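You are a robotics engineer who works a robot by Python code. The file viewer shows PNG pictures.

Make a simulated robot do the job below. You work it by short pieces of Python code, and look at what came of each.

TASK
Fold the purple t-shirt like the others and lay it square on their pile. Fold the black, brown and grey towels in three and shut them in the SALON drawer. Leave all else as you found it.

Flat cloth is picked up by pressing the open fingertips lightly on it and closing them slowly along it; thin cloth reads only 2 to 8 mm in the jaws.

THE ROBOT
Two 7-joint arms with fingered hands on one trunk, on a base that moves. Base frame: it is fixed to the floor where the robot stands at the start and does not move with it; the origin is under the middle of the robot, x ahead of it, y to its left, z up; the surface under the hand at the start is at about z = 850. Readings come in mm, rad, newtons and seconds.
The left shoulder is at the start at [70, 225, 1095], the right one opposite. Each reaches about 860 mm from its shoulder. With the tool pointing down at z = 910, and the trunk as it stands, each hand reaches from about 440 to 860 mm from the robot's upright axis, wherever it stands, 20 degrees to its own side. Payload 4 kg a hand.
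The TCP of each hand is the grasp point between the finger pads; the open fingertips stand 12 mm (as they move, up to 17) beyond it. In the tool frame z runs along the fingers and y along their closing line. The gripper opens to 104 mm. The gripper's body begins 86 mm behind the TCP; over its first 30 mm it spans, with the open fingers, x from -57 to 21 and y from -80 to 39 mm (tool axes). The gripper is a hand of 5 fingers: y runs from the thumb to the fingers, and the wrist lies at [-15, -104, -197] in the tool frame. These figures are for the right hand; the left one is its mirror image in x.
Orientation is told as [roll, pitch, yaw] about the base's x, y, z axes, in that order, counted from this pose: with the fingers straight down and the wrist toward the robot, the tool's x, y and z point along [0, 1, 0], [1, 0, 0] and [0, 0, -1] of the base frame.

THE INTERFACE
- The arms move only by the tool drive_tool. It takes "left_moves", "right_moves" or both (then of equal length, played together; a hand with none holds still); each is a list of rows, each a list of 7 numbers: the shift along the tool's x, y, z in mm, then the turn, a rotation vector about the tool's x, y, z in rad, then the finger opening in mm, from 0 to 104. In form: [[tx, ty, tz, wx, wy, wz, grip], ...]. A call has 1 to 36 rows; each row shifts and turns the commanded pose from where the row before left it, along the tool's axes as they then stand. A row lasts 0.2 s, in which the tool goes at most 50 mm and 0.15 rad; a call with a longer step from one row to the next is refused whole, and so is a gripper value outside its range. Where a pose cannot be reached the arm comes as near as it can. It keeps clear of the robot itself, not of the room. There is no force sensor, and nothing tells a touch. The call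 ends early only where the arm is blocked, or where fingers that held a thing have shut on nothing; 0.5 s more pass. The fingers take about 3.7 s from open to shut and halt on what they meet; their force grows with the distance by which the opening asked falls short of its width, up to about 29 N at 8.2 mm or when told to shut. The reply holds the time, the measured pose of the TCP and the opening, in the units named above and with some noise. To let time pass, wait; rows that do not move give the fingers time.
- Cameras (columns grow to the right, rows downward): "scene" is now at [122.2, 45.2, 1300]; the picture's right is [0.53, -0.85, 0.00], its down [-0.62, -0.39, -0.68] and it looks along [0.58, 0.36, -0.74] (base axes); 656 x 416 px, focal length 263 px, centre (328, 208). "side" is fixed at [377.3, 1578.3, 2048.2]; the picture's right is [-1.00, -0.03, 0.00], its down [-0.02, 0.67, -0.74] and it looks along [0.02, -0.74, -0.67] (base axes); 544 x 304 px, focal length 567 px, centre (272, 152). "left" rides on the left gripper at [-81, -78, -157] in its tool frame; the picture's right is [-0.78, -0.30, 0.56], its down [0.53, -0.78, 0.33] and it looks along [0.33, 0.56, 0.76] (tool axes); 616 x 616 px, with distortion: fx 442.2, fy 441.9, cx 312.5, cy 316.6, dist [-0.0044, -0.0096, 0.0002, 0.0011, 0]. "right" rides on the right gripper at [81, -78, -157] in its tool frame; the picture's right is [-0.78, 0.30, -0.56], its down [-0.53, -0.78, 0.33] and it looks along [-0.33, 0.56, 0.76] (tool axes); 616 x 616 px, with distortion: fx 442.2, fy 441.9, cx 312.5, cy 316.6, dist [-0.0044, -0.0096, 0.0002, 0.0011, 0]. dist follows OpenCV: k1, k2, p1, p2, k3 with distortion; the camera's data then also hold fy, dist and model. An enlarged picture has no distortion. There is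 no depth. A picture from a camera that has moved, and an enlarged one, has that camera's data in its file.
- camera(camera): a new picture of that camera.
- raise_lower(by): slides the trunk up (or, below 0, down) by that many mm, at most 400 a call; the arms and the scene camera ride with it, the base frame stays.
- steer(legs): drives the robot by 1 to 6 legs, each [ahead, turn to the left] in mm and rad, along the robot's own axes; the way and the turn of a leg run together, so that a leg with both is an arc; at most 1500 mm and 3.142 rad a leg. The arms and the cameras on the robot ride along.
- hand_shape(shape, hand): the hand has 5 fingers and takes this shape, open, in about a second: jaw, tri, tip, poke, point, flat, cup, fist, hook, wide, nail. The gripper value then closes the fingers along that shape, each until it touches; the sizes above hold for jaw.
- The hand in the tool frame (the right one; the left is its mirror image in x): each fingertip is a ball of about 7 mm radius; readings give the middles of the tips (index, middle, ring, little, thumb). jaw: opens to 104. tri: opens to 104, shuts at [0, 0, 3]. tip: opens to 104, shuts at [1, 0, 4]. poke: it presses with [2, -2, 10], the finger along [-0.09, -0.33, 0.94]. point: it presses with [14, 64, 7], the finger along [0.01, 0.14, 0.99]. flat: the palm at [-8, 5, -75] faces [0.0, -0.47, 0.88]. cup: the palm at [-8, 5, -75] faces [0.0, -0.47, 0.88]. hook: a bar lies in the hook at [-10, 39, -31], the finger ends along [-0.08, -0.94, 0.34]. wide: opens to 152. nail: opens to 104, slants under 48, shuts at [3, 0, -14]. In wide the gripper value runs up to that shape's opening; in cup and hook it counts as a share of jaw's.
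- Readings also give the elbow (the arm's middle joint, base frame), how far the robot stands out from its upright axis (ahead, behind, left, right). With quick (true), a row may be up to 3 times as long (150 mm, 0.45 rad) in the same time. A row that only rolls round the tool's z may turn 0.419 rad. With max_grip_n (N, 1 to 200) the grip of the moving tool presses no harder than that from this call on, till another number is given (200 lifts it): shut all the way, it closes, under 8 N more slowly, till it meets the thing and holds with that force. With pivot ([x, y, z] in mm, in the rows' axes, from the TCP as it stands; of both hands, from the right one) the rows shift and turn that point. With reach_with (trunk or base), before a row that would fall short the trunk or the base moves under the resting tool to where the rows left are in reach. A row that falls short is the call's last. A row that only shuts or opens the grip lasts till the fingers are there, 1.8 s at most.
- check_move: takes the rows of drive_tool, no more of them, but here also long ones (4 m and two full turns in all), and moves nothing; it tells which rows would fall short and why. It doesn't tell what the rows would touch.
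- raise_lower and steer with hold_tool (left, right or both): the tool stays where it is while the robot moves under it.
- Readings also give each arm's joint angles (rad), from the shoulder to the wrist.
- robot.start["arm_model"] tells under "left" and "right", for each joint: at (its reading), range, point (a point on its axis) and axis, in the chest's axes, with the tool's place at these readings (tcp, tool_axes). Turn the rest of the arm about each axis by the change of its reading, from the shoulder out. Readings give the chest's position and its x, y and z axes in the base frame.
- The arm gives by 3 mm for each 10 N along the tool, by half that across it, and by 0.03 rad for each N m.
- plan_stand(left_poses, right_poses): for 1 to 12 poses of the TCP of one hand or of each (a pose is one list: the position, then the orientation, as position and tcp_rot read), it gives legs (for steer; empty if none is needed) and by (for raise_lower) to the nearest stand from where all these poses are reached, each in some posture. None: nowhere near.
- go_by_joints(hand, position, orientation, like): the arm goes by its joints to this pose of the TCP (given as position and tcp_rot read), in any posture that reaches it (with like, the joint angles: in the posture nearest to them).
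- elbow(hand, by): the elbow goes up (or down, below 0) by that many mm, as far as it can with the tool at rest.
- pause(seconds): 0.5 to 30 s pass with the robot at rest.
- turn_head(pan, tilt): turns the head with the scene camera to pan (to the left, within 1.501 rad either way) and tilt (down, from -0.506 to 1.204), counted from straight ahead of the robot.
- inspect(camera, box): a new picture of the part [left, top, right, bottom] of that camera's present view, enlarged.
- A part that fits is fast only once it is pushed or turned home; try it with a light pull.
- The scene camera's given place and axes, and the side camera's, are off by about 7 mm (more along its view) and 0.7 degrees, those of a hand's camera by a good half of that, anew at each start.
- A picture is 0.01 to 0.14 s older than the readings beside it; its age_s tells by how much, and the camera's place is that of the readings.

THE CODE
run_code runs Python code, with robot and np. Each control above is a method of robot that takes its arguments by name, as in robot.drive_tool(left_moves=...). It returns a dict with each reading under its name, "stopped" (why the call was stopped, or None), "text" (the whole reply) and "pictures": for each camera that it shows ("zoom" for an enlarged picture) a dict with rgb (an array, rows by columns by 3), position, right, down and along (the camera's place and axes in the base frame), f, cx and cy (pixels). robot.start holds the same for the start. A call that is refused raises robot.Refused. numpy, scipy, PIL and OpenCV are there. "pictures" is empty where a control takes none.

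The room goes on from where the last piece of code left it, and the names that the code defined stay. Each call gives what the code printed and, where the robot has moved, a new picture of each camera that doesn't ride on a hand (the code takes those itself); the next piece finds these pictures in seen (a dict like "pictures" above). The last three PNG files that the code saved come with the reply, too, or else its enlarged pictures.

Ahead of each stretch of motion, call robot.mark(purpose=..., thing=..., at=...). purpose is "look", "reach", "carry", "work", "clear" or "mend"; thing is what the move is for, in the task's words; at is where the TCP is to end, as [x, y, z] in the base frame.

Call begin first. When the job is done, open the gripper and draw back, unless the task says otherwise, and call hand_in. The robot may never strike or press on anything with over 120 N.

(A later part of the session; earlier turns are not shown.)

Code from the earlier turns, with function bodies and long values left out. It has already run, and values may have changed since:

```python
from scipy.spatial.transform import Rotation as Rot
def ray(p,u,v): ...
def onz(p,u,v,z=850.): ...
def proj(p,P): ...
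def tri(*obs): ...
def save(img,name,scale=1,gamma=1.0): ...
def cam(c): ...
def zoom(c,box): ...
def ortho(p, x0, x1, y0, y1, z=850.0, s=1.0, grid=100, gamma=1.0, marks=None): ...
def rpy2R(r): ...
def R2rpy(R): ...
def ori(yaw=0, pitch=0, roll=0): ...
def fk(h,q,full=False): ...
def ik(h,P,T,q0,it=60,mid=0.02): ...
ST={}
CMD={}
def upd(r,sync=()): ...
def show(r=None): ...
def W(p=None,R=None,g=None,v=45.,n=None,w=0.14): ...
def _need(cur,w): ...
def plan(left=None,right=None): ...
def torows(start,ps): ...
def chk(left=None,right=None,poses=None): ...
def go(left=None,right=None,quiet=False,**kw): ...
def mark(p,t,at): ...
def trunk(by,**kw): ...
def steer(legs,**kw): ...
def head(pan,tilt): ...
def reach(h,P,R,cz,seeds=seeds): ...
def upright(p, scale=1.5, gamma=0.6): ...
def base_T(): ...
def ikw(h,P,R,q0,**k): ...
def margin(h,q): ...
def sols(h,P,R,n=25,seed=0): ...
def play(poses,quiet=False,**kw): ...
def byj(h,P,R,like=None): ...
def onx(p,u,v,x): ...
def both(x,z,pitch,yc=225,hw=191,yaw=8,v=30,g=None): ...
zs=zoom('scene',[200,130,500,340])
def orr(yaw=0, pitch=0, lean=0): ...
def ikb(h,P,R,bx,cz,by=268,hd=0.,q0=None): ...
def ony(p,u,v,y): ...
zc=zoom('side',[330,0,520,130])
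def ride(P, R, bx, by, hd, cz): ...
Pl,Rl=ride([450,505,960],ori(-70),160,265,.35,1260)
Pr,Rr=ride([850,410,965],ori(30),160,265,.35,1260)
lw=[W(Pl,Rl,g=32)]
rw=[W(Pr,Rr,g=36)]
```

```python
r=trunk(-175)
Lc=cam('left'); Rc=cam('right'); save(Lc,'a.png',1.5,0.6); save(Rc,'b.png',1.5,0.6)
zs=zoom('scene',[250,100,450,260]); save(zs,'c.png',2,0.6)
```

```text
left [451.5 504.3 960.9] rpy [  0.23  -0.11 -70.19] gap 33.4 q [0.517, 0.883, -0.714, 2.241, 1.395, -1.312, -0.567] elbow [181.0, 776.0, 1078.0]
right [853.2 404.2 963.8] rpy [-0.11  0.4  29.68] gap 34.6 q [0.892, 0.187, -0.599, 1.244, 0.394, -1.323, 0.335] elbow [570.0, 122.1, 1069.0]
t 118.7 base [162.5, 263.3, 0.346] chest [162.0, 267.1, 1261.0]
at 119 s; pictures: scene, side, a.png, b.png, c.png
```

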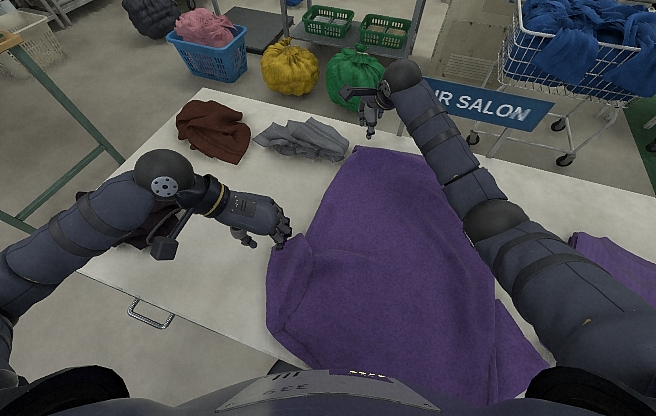

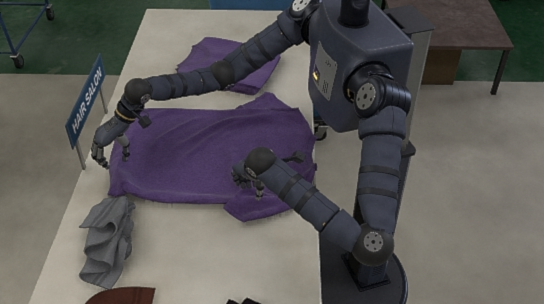

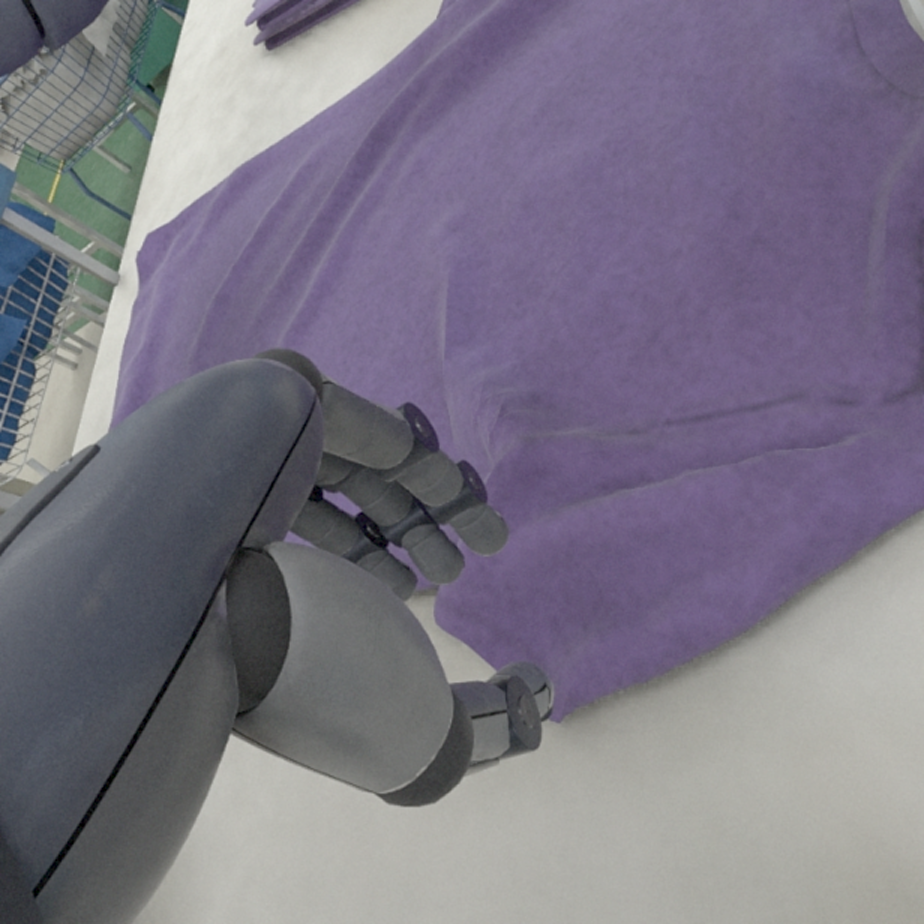

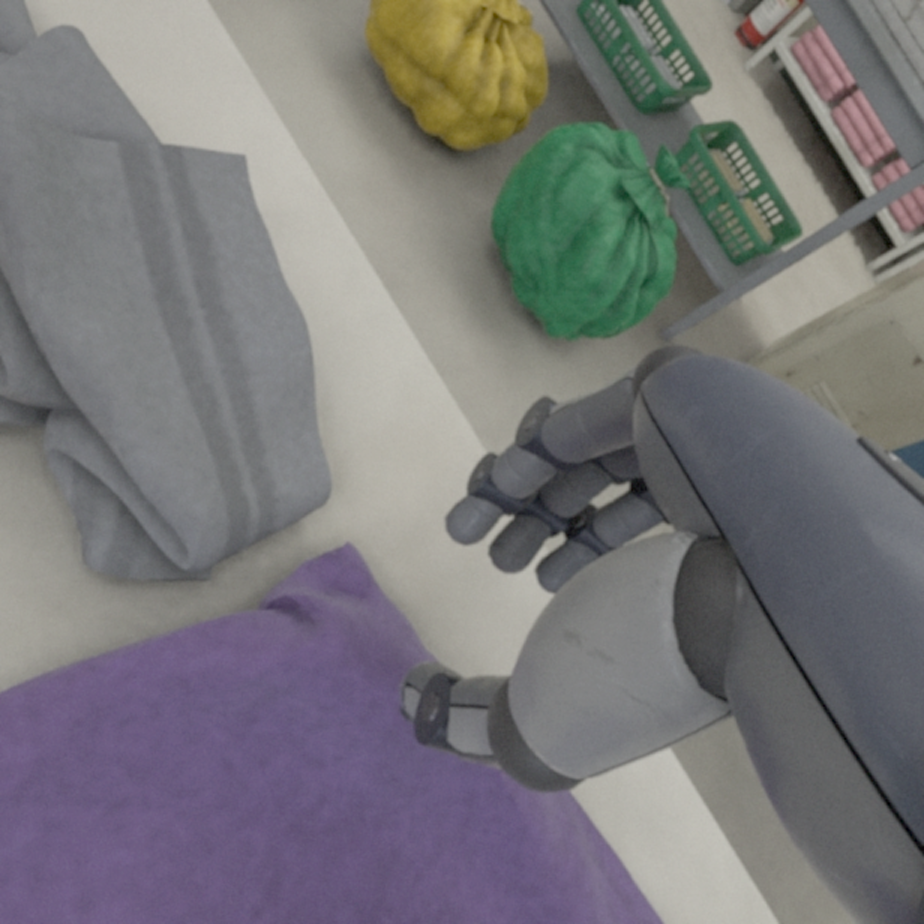

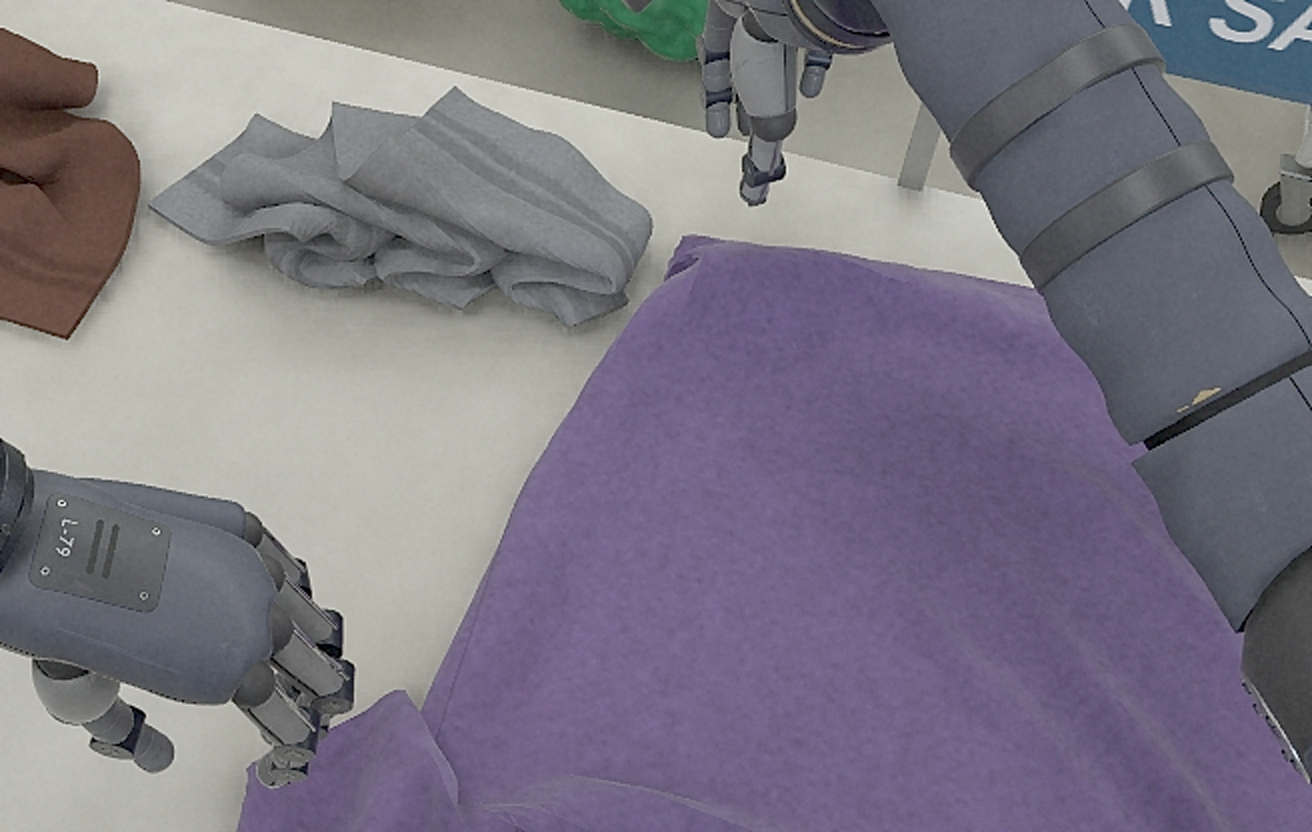

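```python
print('corner',tri((Rc,350/1.5,543/1.5),(zs,683/2,236/2)))
print('wrinkle',tri((Rc,262/1.5,607/1.5),(zs,665/2,280/2)))
print('wrinkle top',tri((Rc,315/1.5,622/1.5),(zs,703/2,258/2)))
print('towel corner',tri((Rc,209/1.5,577/1.5),(zs,627/2,302/2)))
print('sleeve tip',tri((Lc,560/1.5,720/1.5),(zs,248/2,765/2)))
save(ortho(Rc,700,1000,300,600,z=865,s=3,grid=25,gamma=0.6),'a.png')
save(ortho(Lc,270,600,300,600,z=858,s=3,grid=25,gamma=0.6),'b.png')
```

```text
corner (array([884.99, 434.91, 862.82]), [2.6, 2.6])
wrinkle (array([833.82, 432.  , 875.32]), [2.1, 2.1])
wrinkle top (array([843.07, 415.5 , 889.33]), [0.0, 0.0])
towel corner (array([830.95, 452.75, 852.18]), [2.2, 2.2])
sleeve tip (array([482.74, 531.1 , 853.31]), [2.1, 2.1])
at 119 s; pictures: a.png, b.png
```

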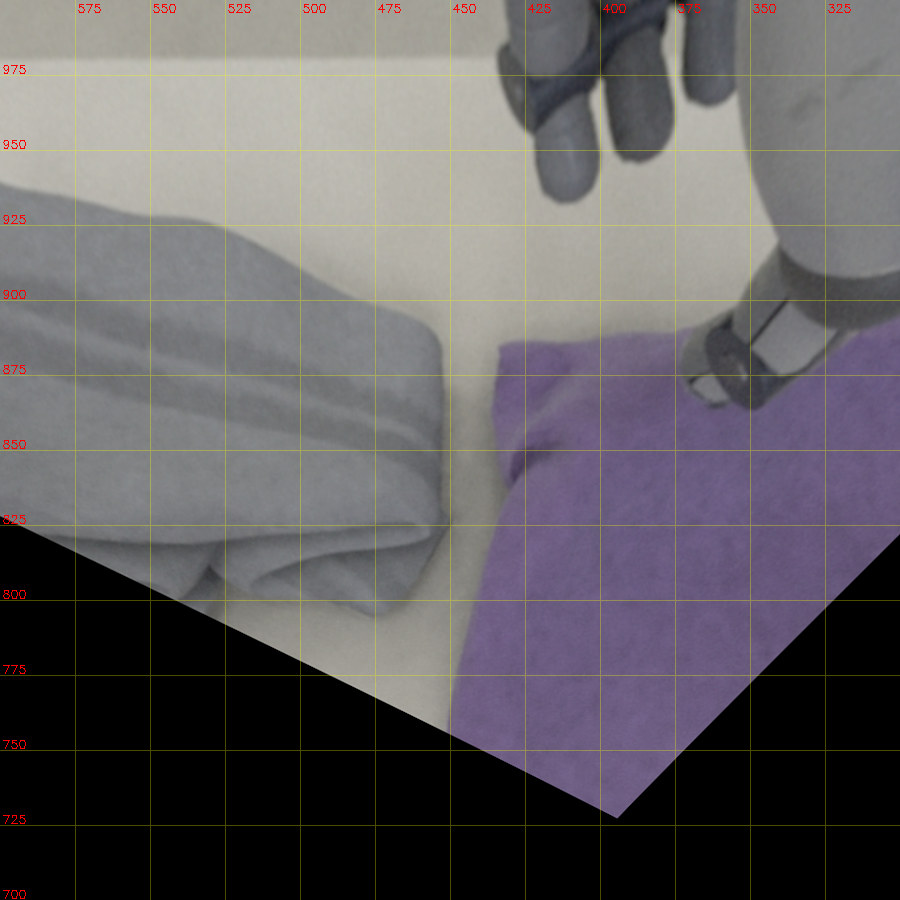

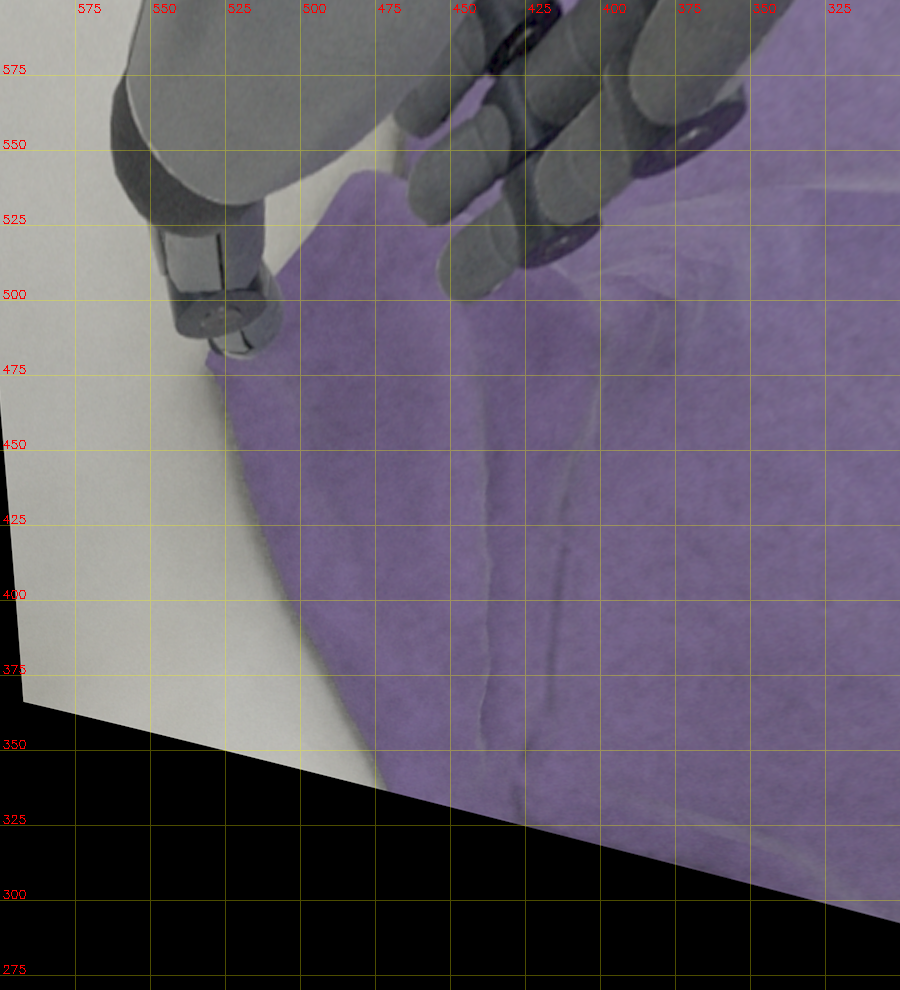

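```python
mark('reach','purple t-shirt left side',[870,423,863])
lw=[W([428,506,890],ori(-70),g=34,v=30),W([428,506,863],v=12)]
rw=[W([870,423,895],ori(30),g=36,v=30),W([870,423,863],v=12)]
chk(lw,rw)
r=go(lw,rw)
r=go([W(g=0,n=1),W(n=1)],[W(g=0,n=1),W(n=1)])
save(cam('left'),'a.png',1.5,0.6); save(cam('right'),'b.png',1.5,0.6)
```

```text
check 6 rows: every row is in reach
left fingertips at the last pose, as now bent (base frame): [[430.0, 482.0, 858.0], [446.0, 488.0, 859.0], [463.0, 493.0, 862.0], [477.0, 496.0, 874.0], [420.0, 528.0, 859.0]]
right fingertips at the last pose, as now bent (base frame): [[888.0, 441.0, 858.0], [896.0, 427.0, 858.0], [904.0, 413.0, 862.0], [915.0, 400.0, 874.0], [847.0, 411.0, 859.0]]
left [427.7 505.7 863.3] rpy [  0.29  -0.11 -70.19] gap 34.5 q [0.3, 0.909, -0.794, 2.143, 1.253, -1.105, -0.747] elbow [138.0, 765.0, 1061.0]
right [869.5 423.3 865.7] rpy [-0.17  0.   30.19] gap 34.9 q [0.866, 0.093, -0.627, 0.913, 0.347, -1.012, 0.283] elbow [557.0, 151.0, 1060.0]
t 120.4 base [162.5, 263.3, 0.346] chest [160.9, 266.8, 1261.2]
left [427.6 505.8 864.2] rpy [  0.29  -0.11 -70.19] gap 0.0 q [0.302, 0.909, -0.792, 2.145, 1.253, -1.107, -0.744] elbow [138.0, 765.0, 1061.0]
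right [869.4 423.6 865.5] rpy [-0.17 -0.11 30.19] gap 0.0 q [0.864, 0.094, -0.627, 0.915, 0.347, -1.009, 0.283] elbow [557.0, 150.0, 1059.0]
t 123.3 base [162.5, 263.3, 0.346] chest [160.8, 266.9, 1261.0]
at 124 s; pictures: scene, side, a.png, b.png
```

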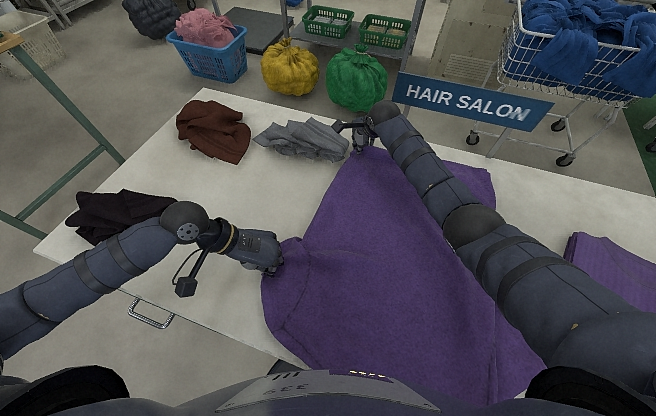

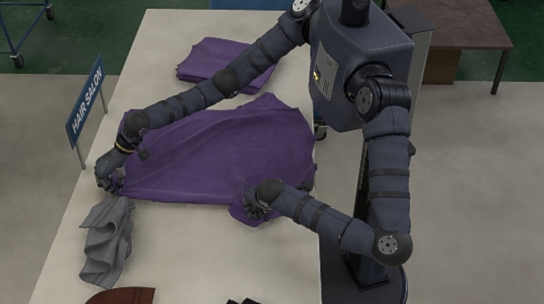

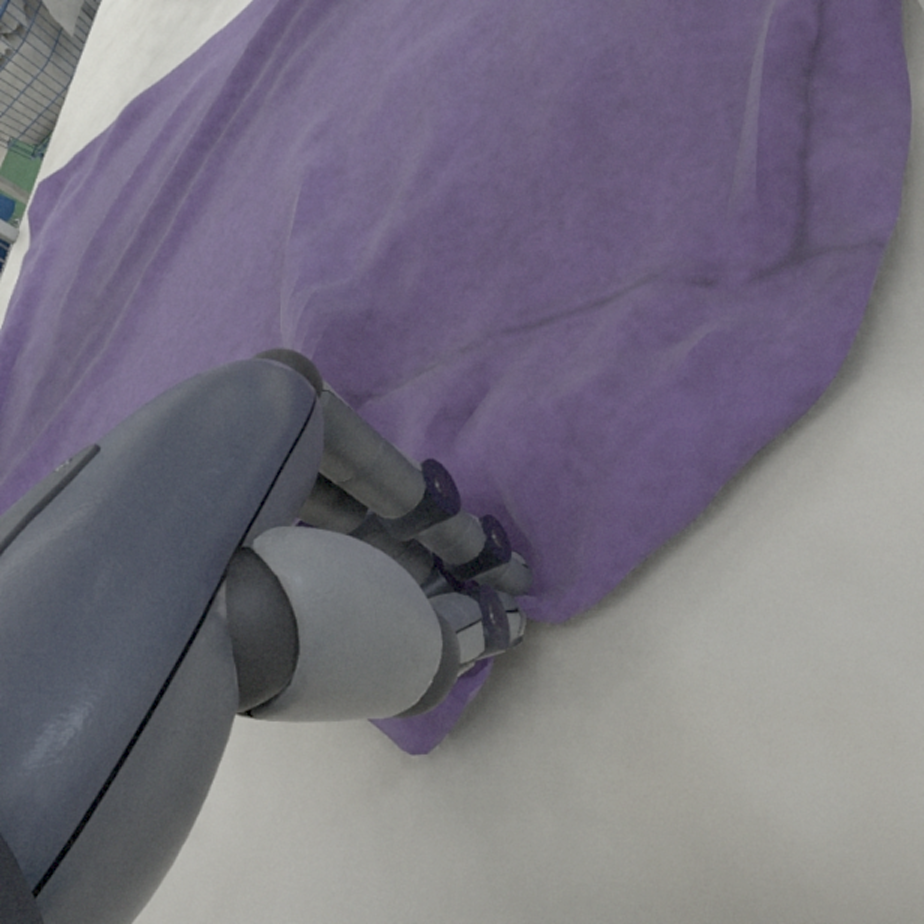

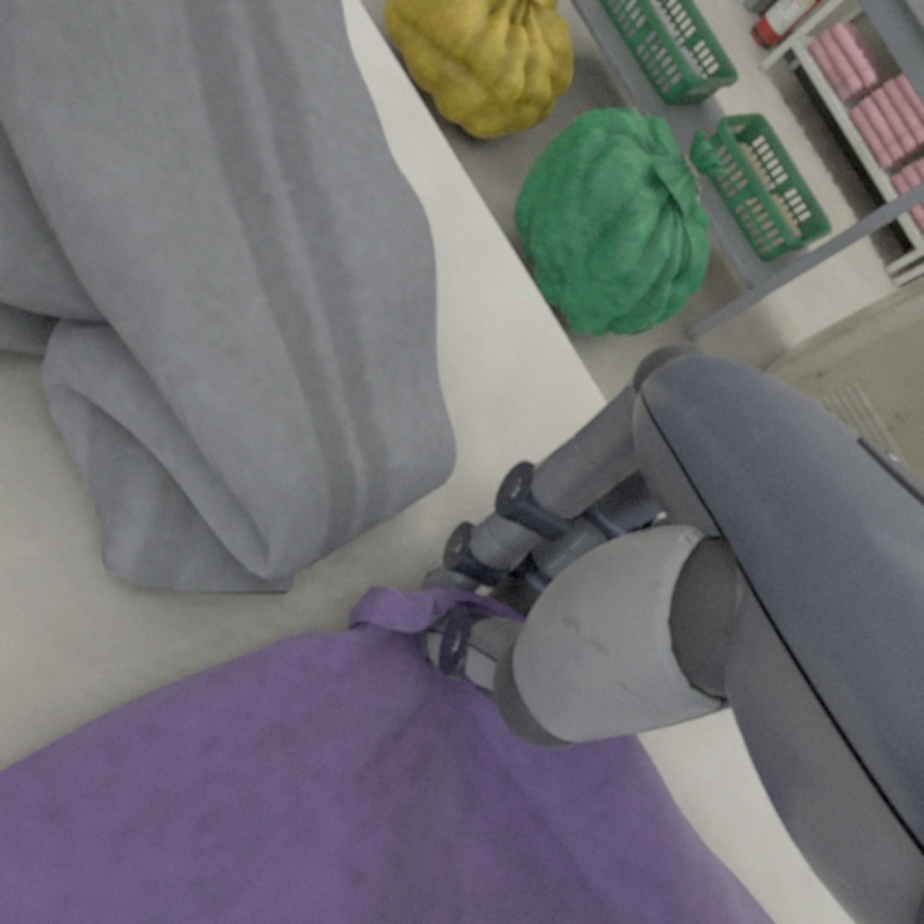

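```python
mark('work','purple t-shirt left side',[885,315,880])
lw=[W([427,492,900],ori(-72),v=20),W([425,450,940],ori(-76,-5),v=25),W([424,385,958],ori(-80,-8),v=25)]
rw=[W([876,423,885],ori(30),v=20),W([884,405,908],ori(30),v=25),W([888,375,918],ori(30),v=25)]
r=go(lw,rw)
save(cam('left'),'a.png',1.5,0.6); za=zoom('side',[80,80,340,230]); save(za,'b.png',2,0.6)
```

```text
left [424.2 385.  957.4] rpy [  0.     8.31 -80.1 ] gap 0.0 q [0.651, 0.49, -1.016, 2.32, 1.096, -1.59, -0.274] elbow [282.0, 699.0, 1030.0]
right [887.5 376.2 917.4] rpy [-0.17  0.11 30.08] gap 0.0 q [0.876, 0.208, -0.569, 1.077, 0.429, -1.154, 0.22] elbow [569.0, 114.0, 1066.0]
t 126.7 base [162.5, 263.3, 0.346] chest [162.3, 267.5, 1261.0]
at 127 s; pictures: scene, side, a.png, b.png
```

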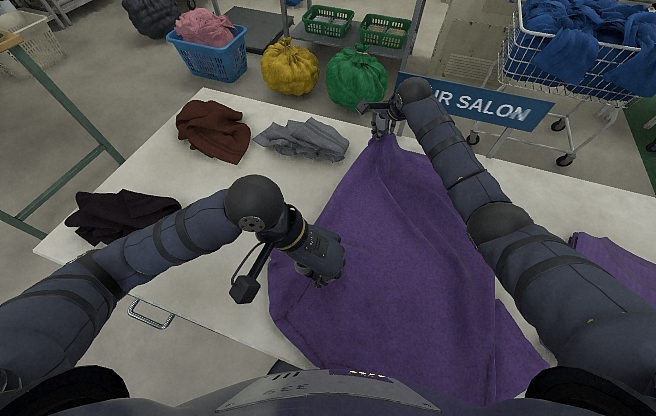

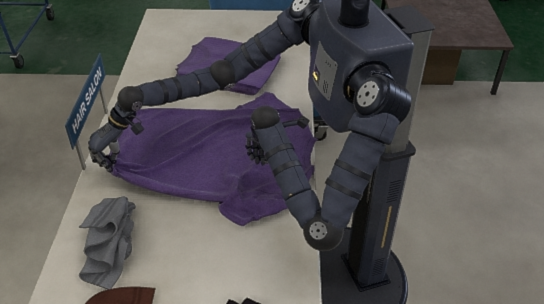

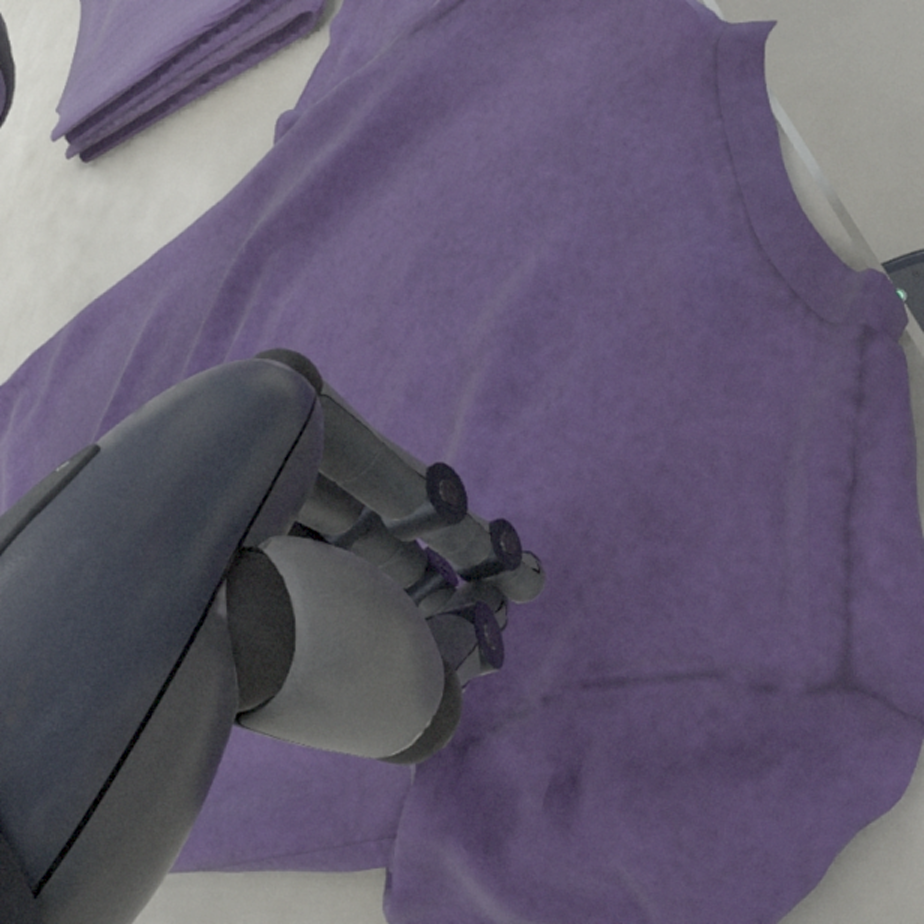

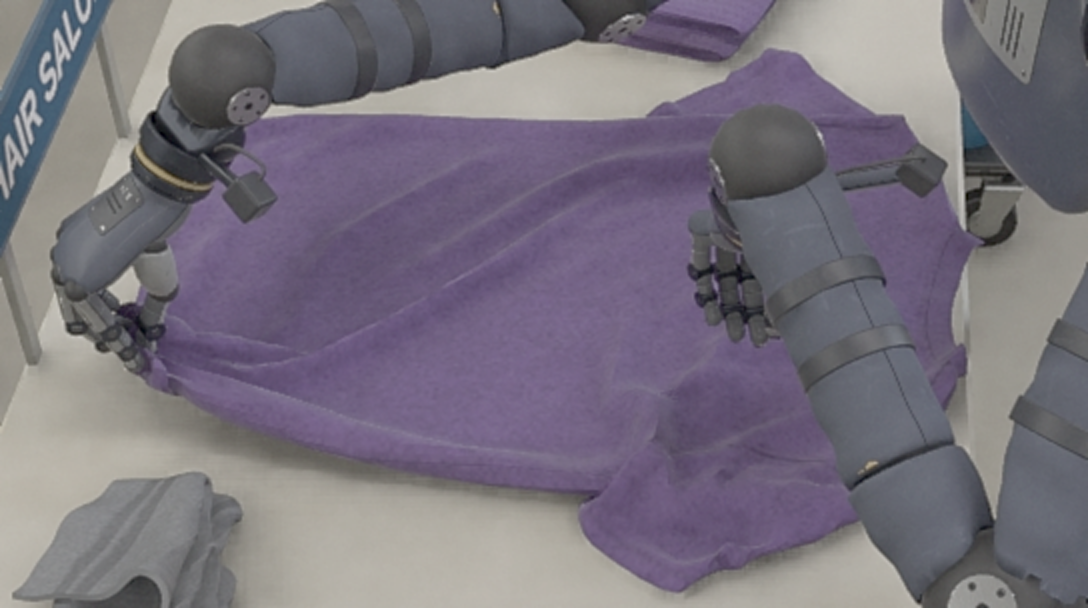

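```python
zs=zoom('scene',[240,220,400,380]); 
save(ortho(zs,270,600,300,600,z=858,s=3,grid=25,gamma=0.6),'a.png')
save(ortho(za,230,1000,-150,600,z=856,s=1.3,grid=50,gamma=0.6),'b.png')
```

```text
at 127 s; pictures: a.png, b.png
```

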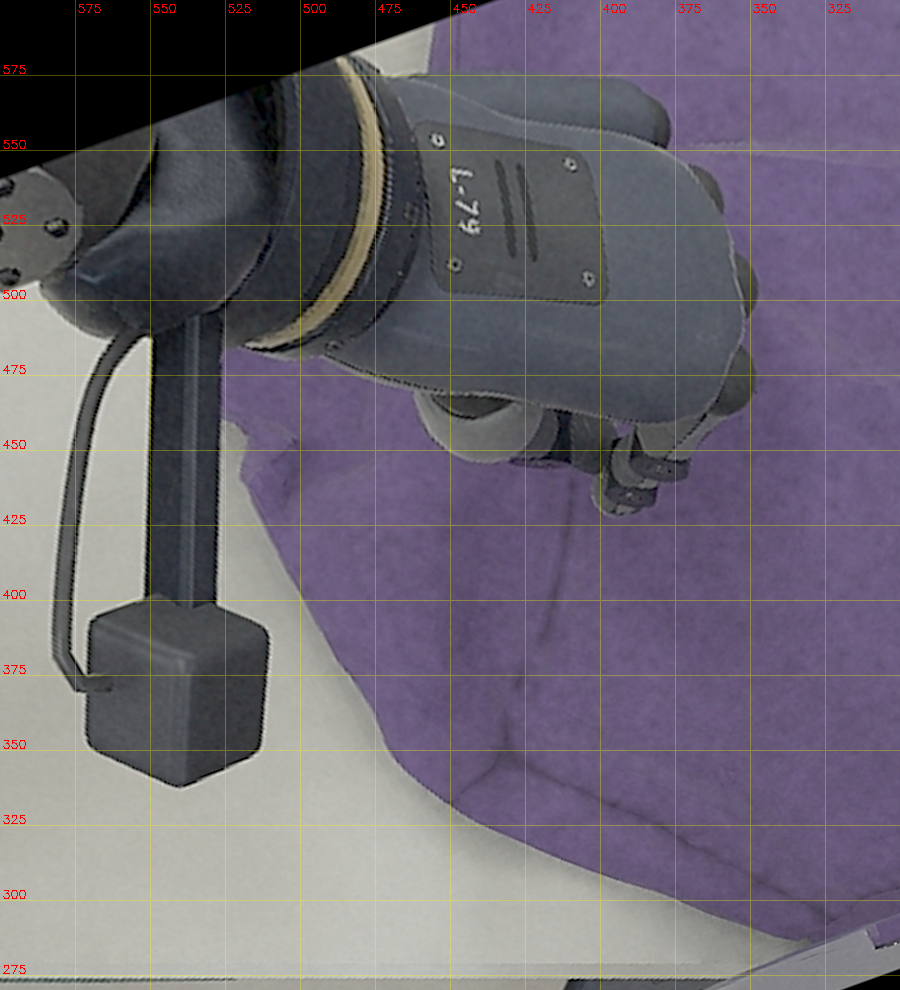

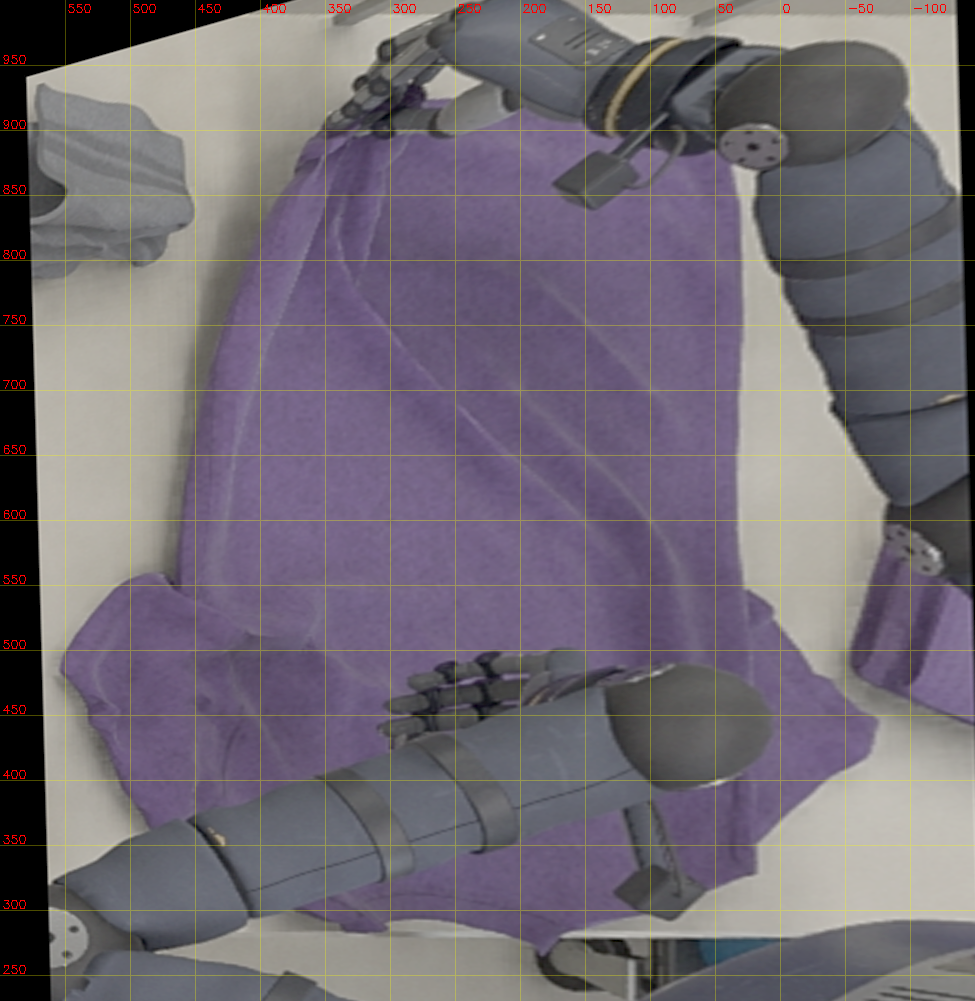

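```python
def closing(h,keep=0,n=None):
    # waypoint list that shuts the hand; keep=+1: the fingers stay put and the thumb sweeps, -1: the thumb stays
    P,R,g=CMD[h]; n=n or max(2,int(round(g/5.6)))
    d=R[:,1].copy(); d[2]=0
    return [W(P+keep*d*g/2,g=0,n=n),W(n=4)]
mark('mend','purple t-shirt left sleeve',[440,476,862])
lw=[W([436,460,915],ori(-68),g=40,v=22),W([440,476,885],g=40,v=15),W([440,476,862],v=10)]
rw=[W([882,380,908],v=10)]
r=go(lw,rw)
r=go(closing('left',0.7))
save(cam('left'),'a.png',1.5,0.6)
```

```text
left [440.7 474.6 864.5] rpy [  0.17  -0.52 -67.9 ] gap 40.6 q [0.342, 0.827, -0.855, 2.154, 1.148, -1.112, -0.613] elbow [158.0, 752.0, 1045.0]
right [880.8 380.  907.8] rpy [-0.17  0.   30.19] gap 0.0 q [0.857, 0.201, -0.576, 1.084, 0.414, -1.14, 0.234] elbow [565.0, 115.0, 1061.0]
t 129.2 base [162.5, 263.3, 0.346] chest [161.7, 266.8, 1261.1]
left [444.8 462.1 864.6] rpy [  0.    -0.29 -68.01] gap 7.8 q [0.358, 0.785, -0.874, 2.149, 1.114, -1.134, -0.578] elbow [167.0, 745.0, 1037.0]
right [880.6 380.2 907.9] rpy [-0.17  0.   30.19] gap 0.0 q [0.857, 0.201, -0.576, 1.084, 0.414, -1.141, 0.234] elbow [565.0, 115.0, 1060.0]
t 131.9 base [162.5, 263.3, 0.346] chest [161.5, 267.1, 1261.0]
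at 132 s; pictures: scene, side, a.png
```

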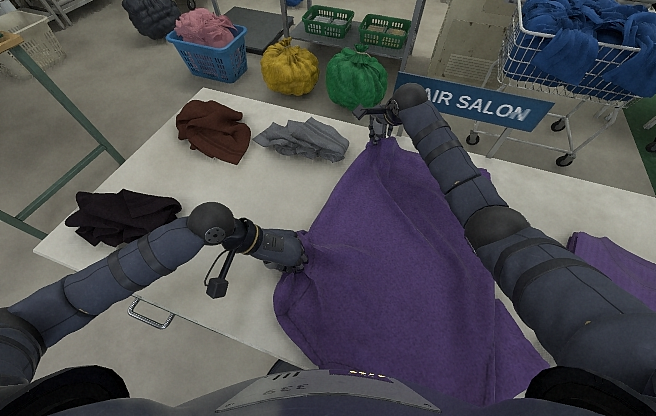

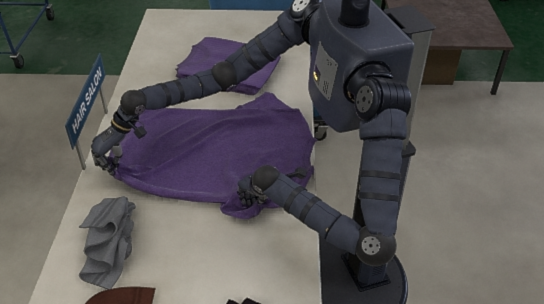

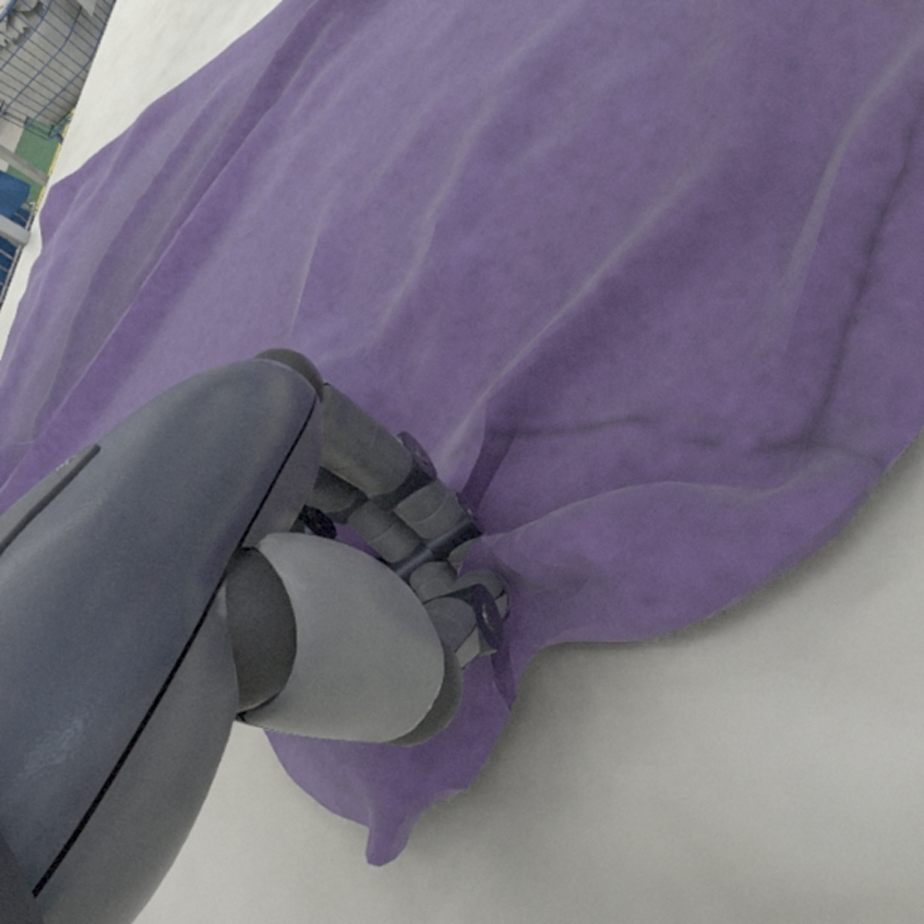

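```python
mark('work','purple t-shirt left side',[880,315,880])
lw=[W([442,452,890],ori(-70),v=15),W([438,420,922],ori(-75,-4),v=20),W([435,372,935],ori(-80,-8),v=25)]
rw=[W([882,378,908]),W([882,372,910]),W([882,358,912])]
r=go(lw,rw)
save(cam('left'),'a.png',1.5,0.6); za=zoom('side',[80,80,340,230]); save(za,'b.png',2,0.6)
```

```text
left [435.1 372.5 933.9] rpy [  0.     8.02 -80.1 ] gap 1.9 q [0.614, 0.452, -1.047, 2.248, 1.028, -1.553, -0.319] elbow [280.0, 686.0, 1018.0]
right [881.4 359.2 911.5] rpy [-0.17  0.11 30.19] gap 0.0 q [0.831, 0.25, -0.555, 1.147, 0.44, -1.166, 0.216] elbow [564.0, 98.0, 1056.0]
t 134.2 base [162.5, 263.3, 0.346] chest [162.1, 268.1, 1260.6]
at 134 s; pictures: scene, side, a.png, b.png
```

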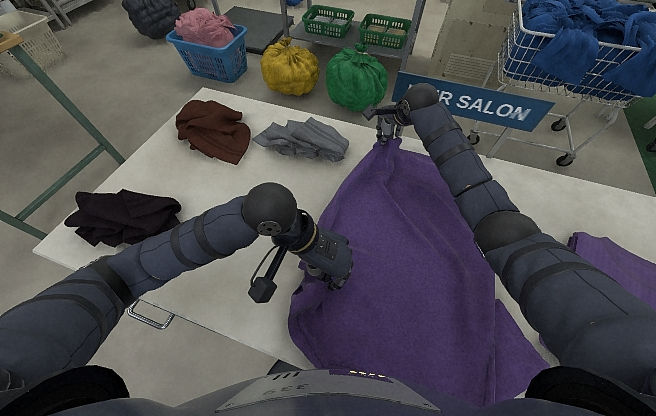

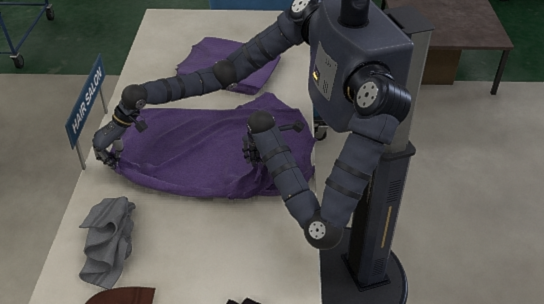

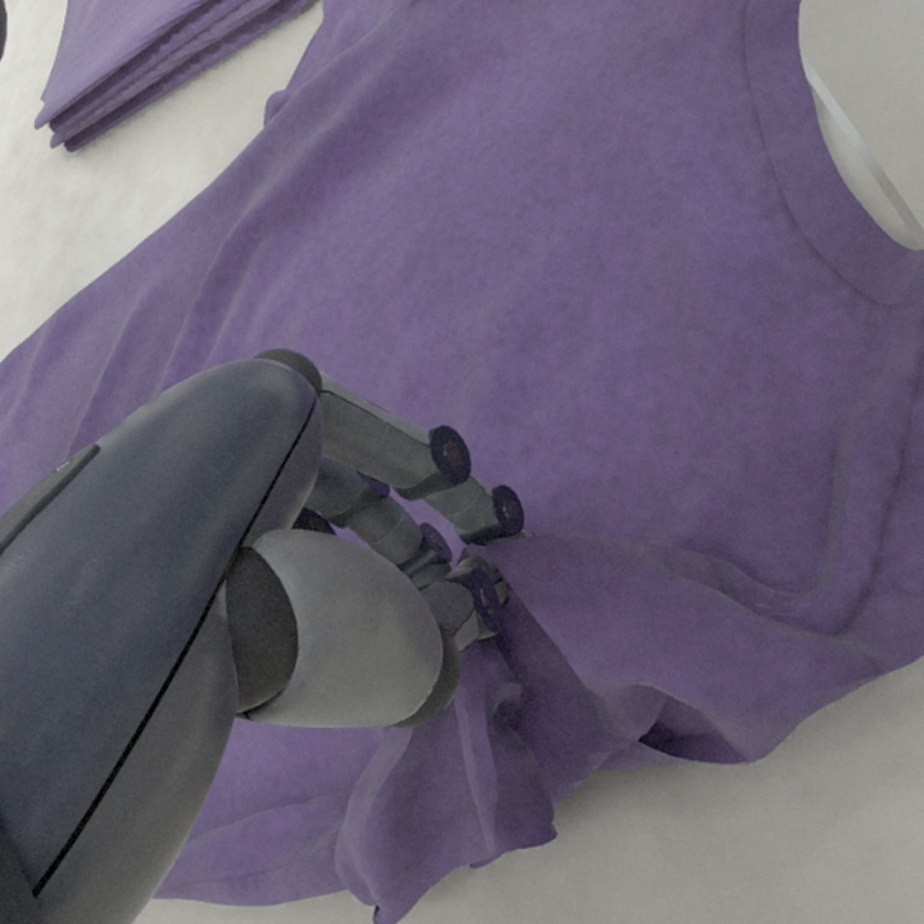

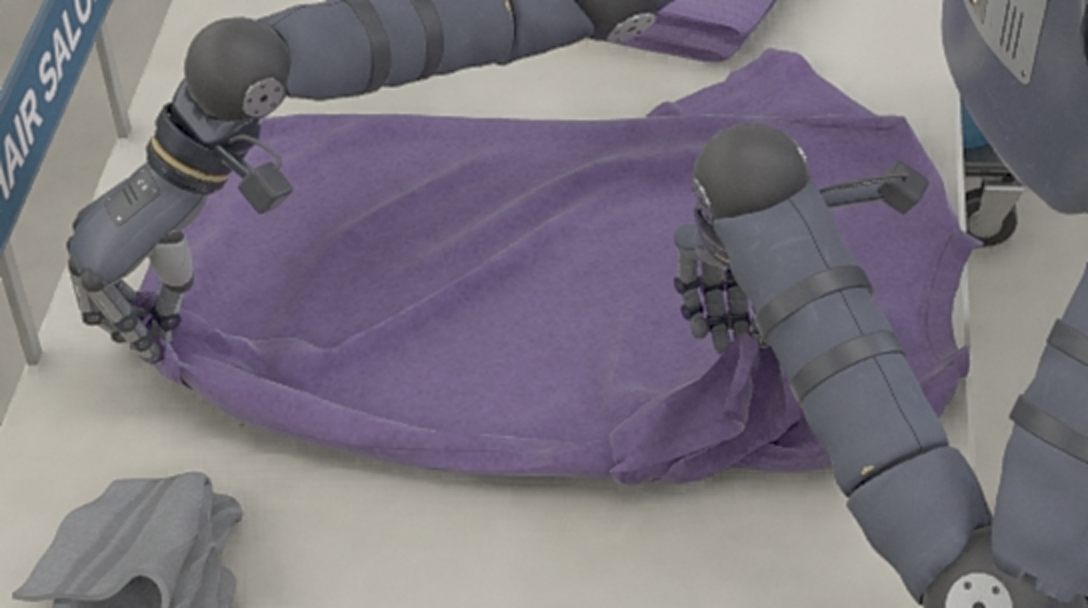

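```python
lw=[W([428,320,935],ori(-82,-10),v=20),W([420,270,915],ori(-85,-12),v=20)]
rw=[W([884,335,915]),W([886,305,902])]
chk(lw,rw)
r=go(lw,rw)
za=zoom('side',[80,80,340,230]); save(za,'b.png',2,0.6)
zs=zoom('scene',[250,110,560,400]); save(zs,'a.png',2,0.6)
save(ortho(za,230,1000,-150,600,z=860,s=1.3,grid=50,gamma=0.6),'c.png')
```

```text
check 6 rows: every row is in reach
left fingertips at the last pose, as now bent (base frame): [[408.0, 259.0, 906.0], [432.0, 262.0, 909.0], [448.0, 269.0, 913.0], [463.0, 266.0, 924.0], [418.0, 263.0, 915.0]]
right fingertips at the last pose, as now bent (base frame): [[884.0, 313.0, 897.0], [893.0, 295.0, 897.0], [899.0, 282.0, 901.0], [908.0, 269.0, 913.0], [880.0, 301.0, 899.0]]
left [419.6 269.3 913.9] rpy [ -0.11  12.09 -85.2 ] gap 1.9 q [0.639, 0.138, -1.283, 2.103, 0.84, -1.623, -0.197] elbow [331.0, 596.0, 999.0]
right [885.3 305.5 901.2] rpy [-0.17  0.11 30.19] gap 0.0 q [0.77, 0.365, -0.531, 1.22, 0.522, -1.148, 0.168] elbow [556.9, 56.0, 1049.0]
t 136.2 base [162.5, 263.3, 0.346] chest [162.4, 267.6, 1260.7]
at 136 s; pictures: scene, side, b.png, a.png, c.png
```

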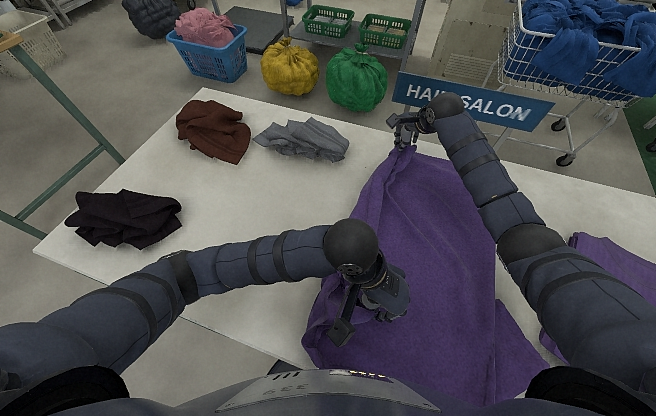

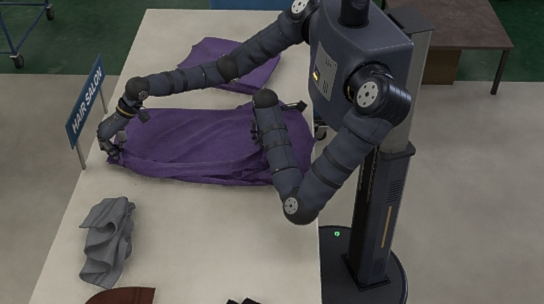

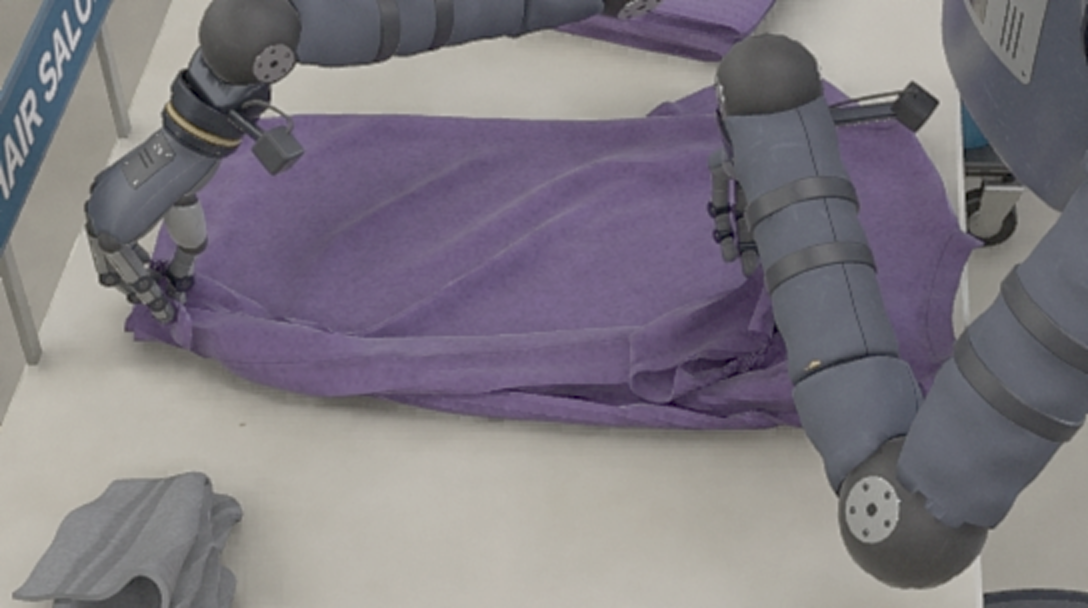

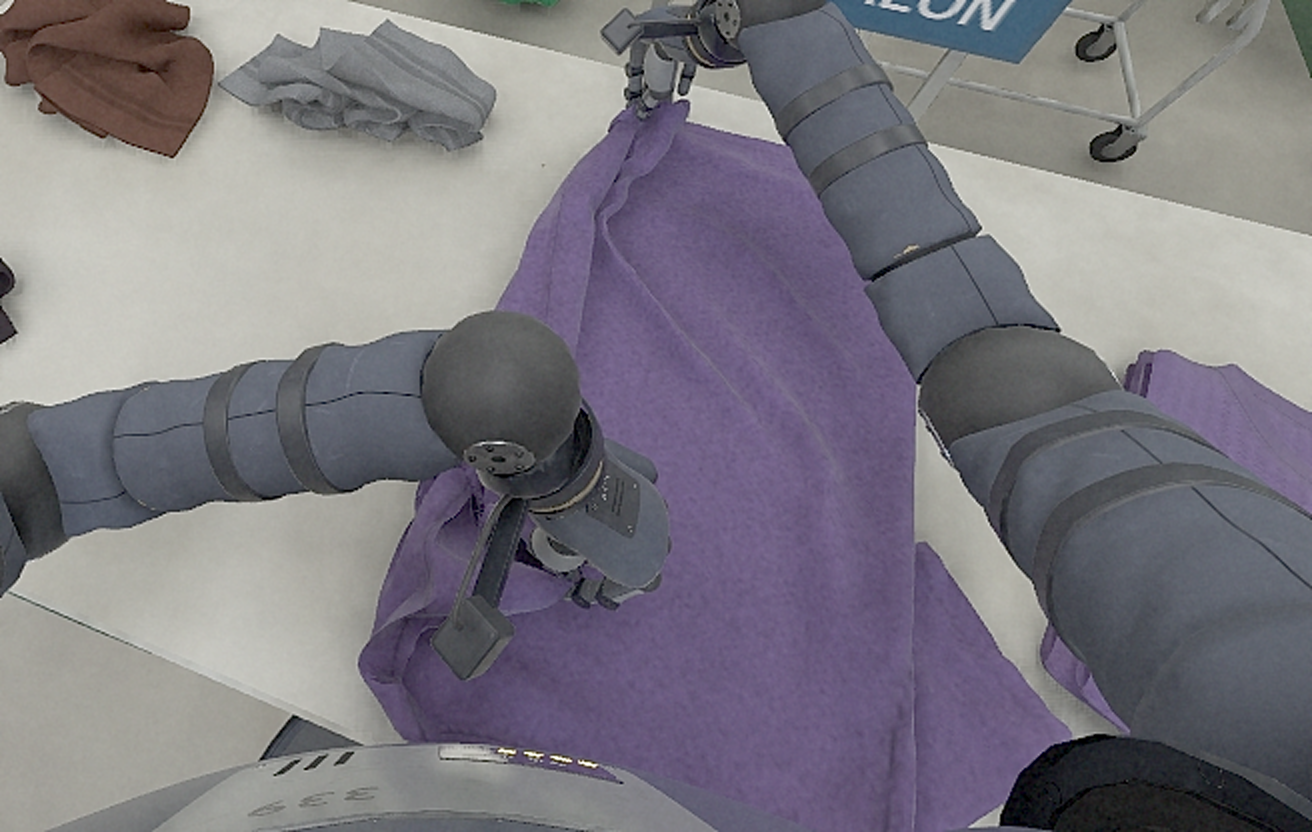

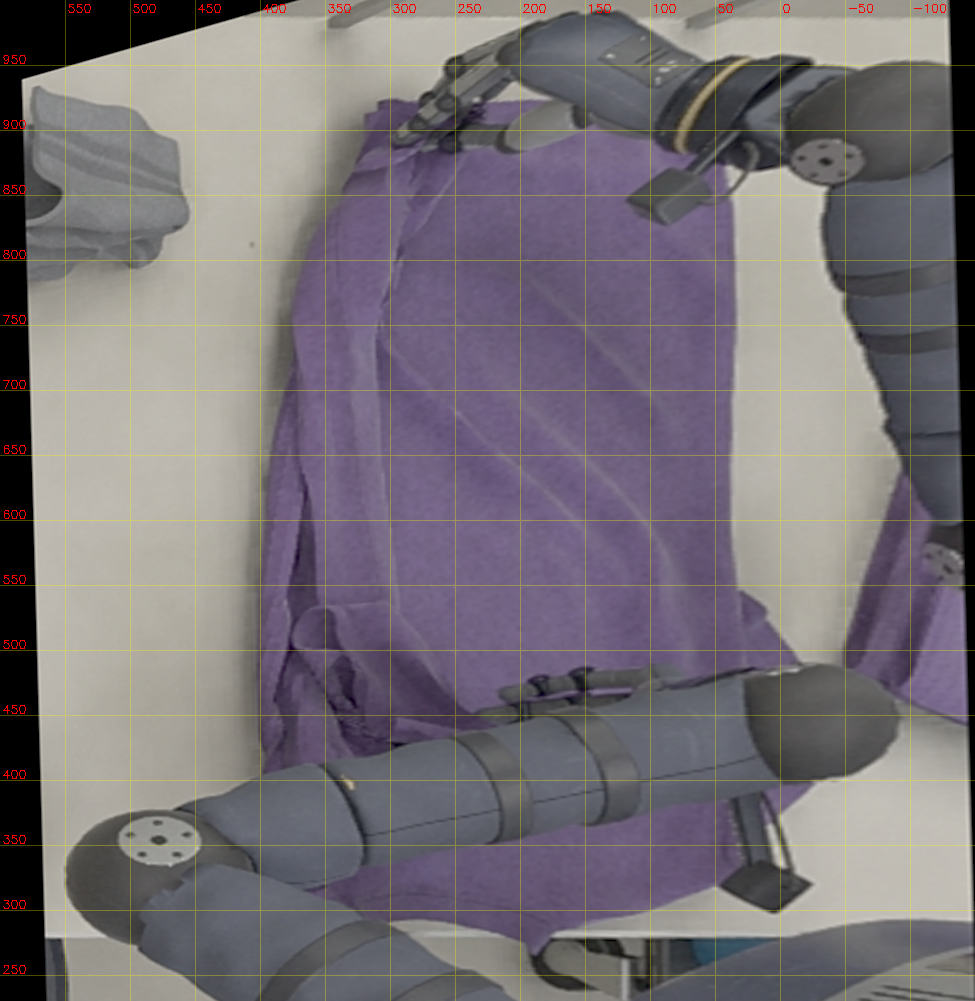

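```python
save(cam('left'),'a.png',1.5,0.6); save(cam('right'),'b.png',1.5,0.6)
za=zoom('side',[95,135,195,195]); save(za,'c.png',2,0.6)
```

```text
at 136 s; pictures: a.png, b.png, c.png
```

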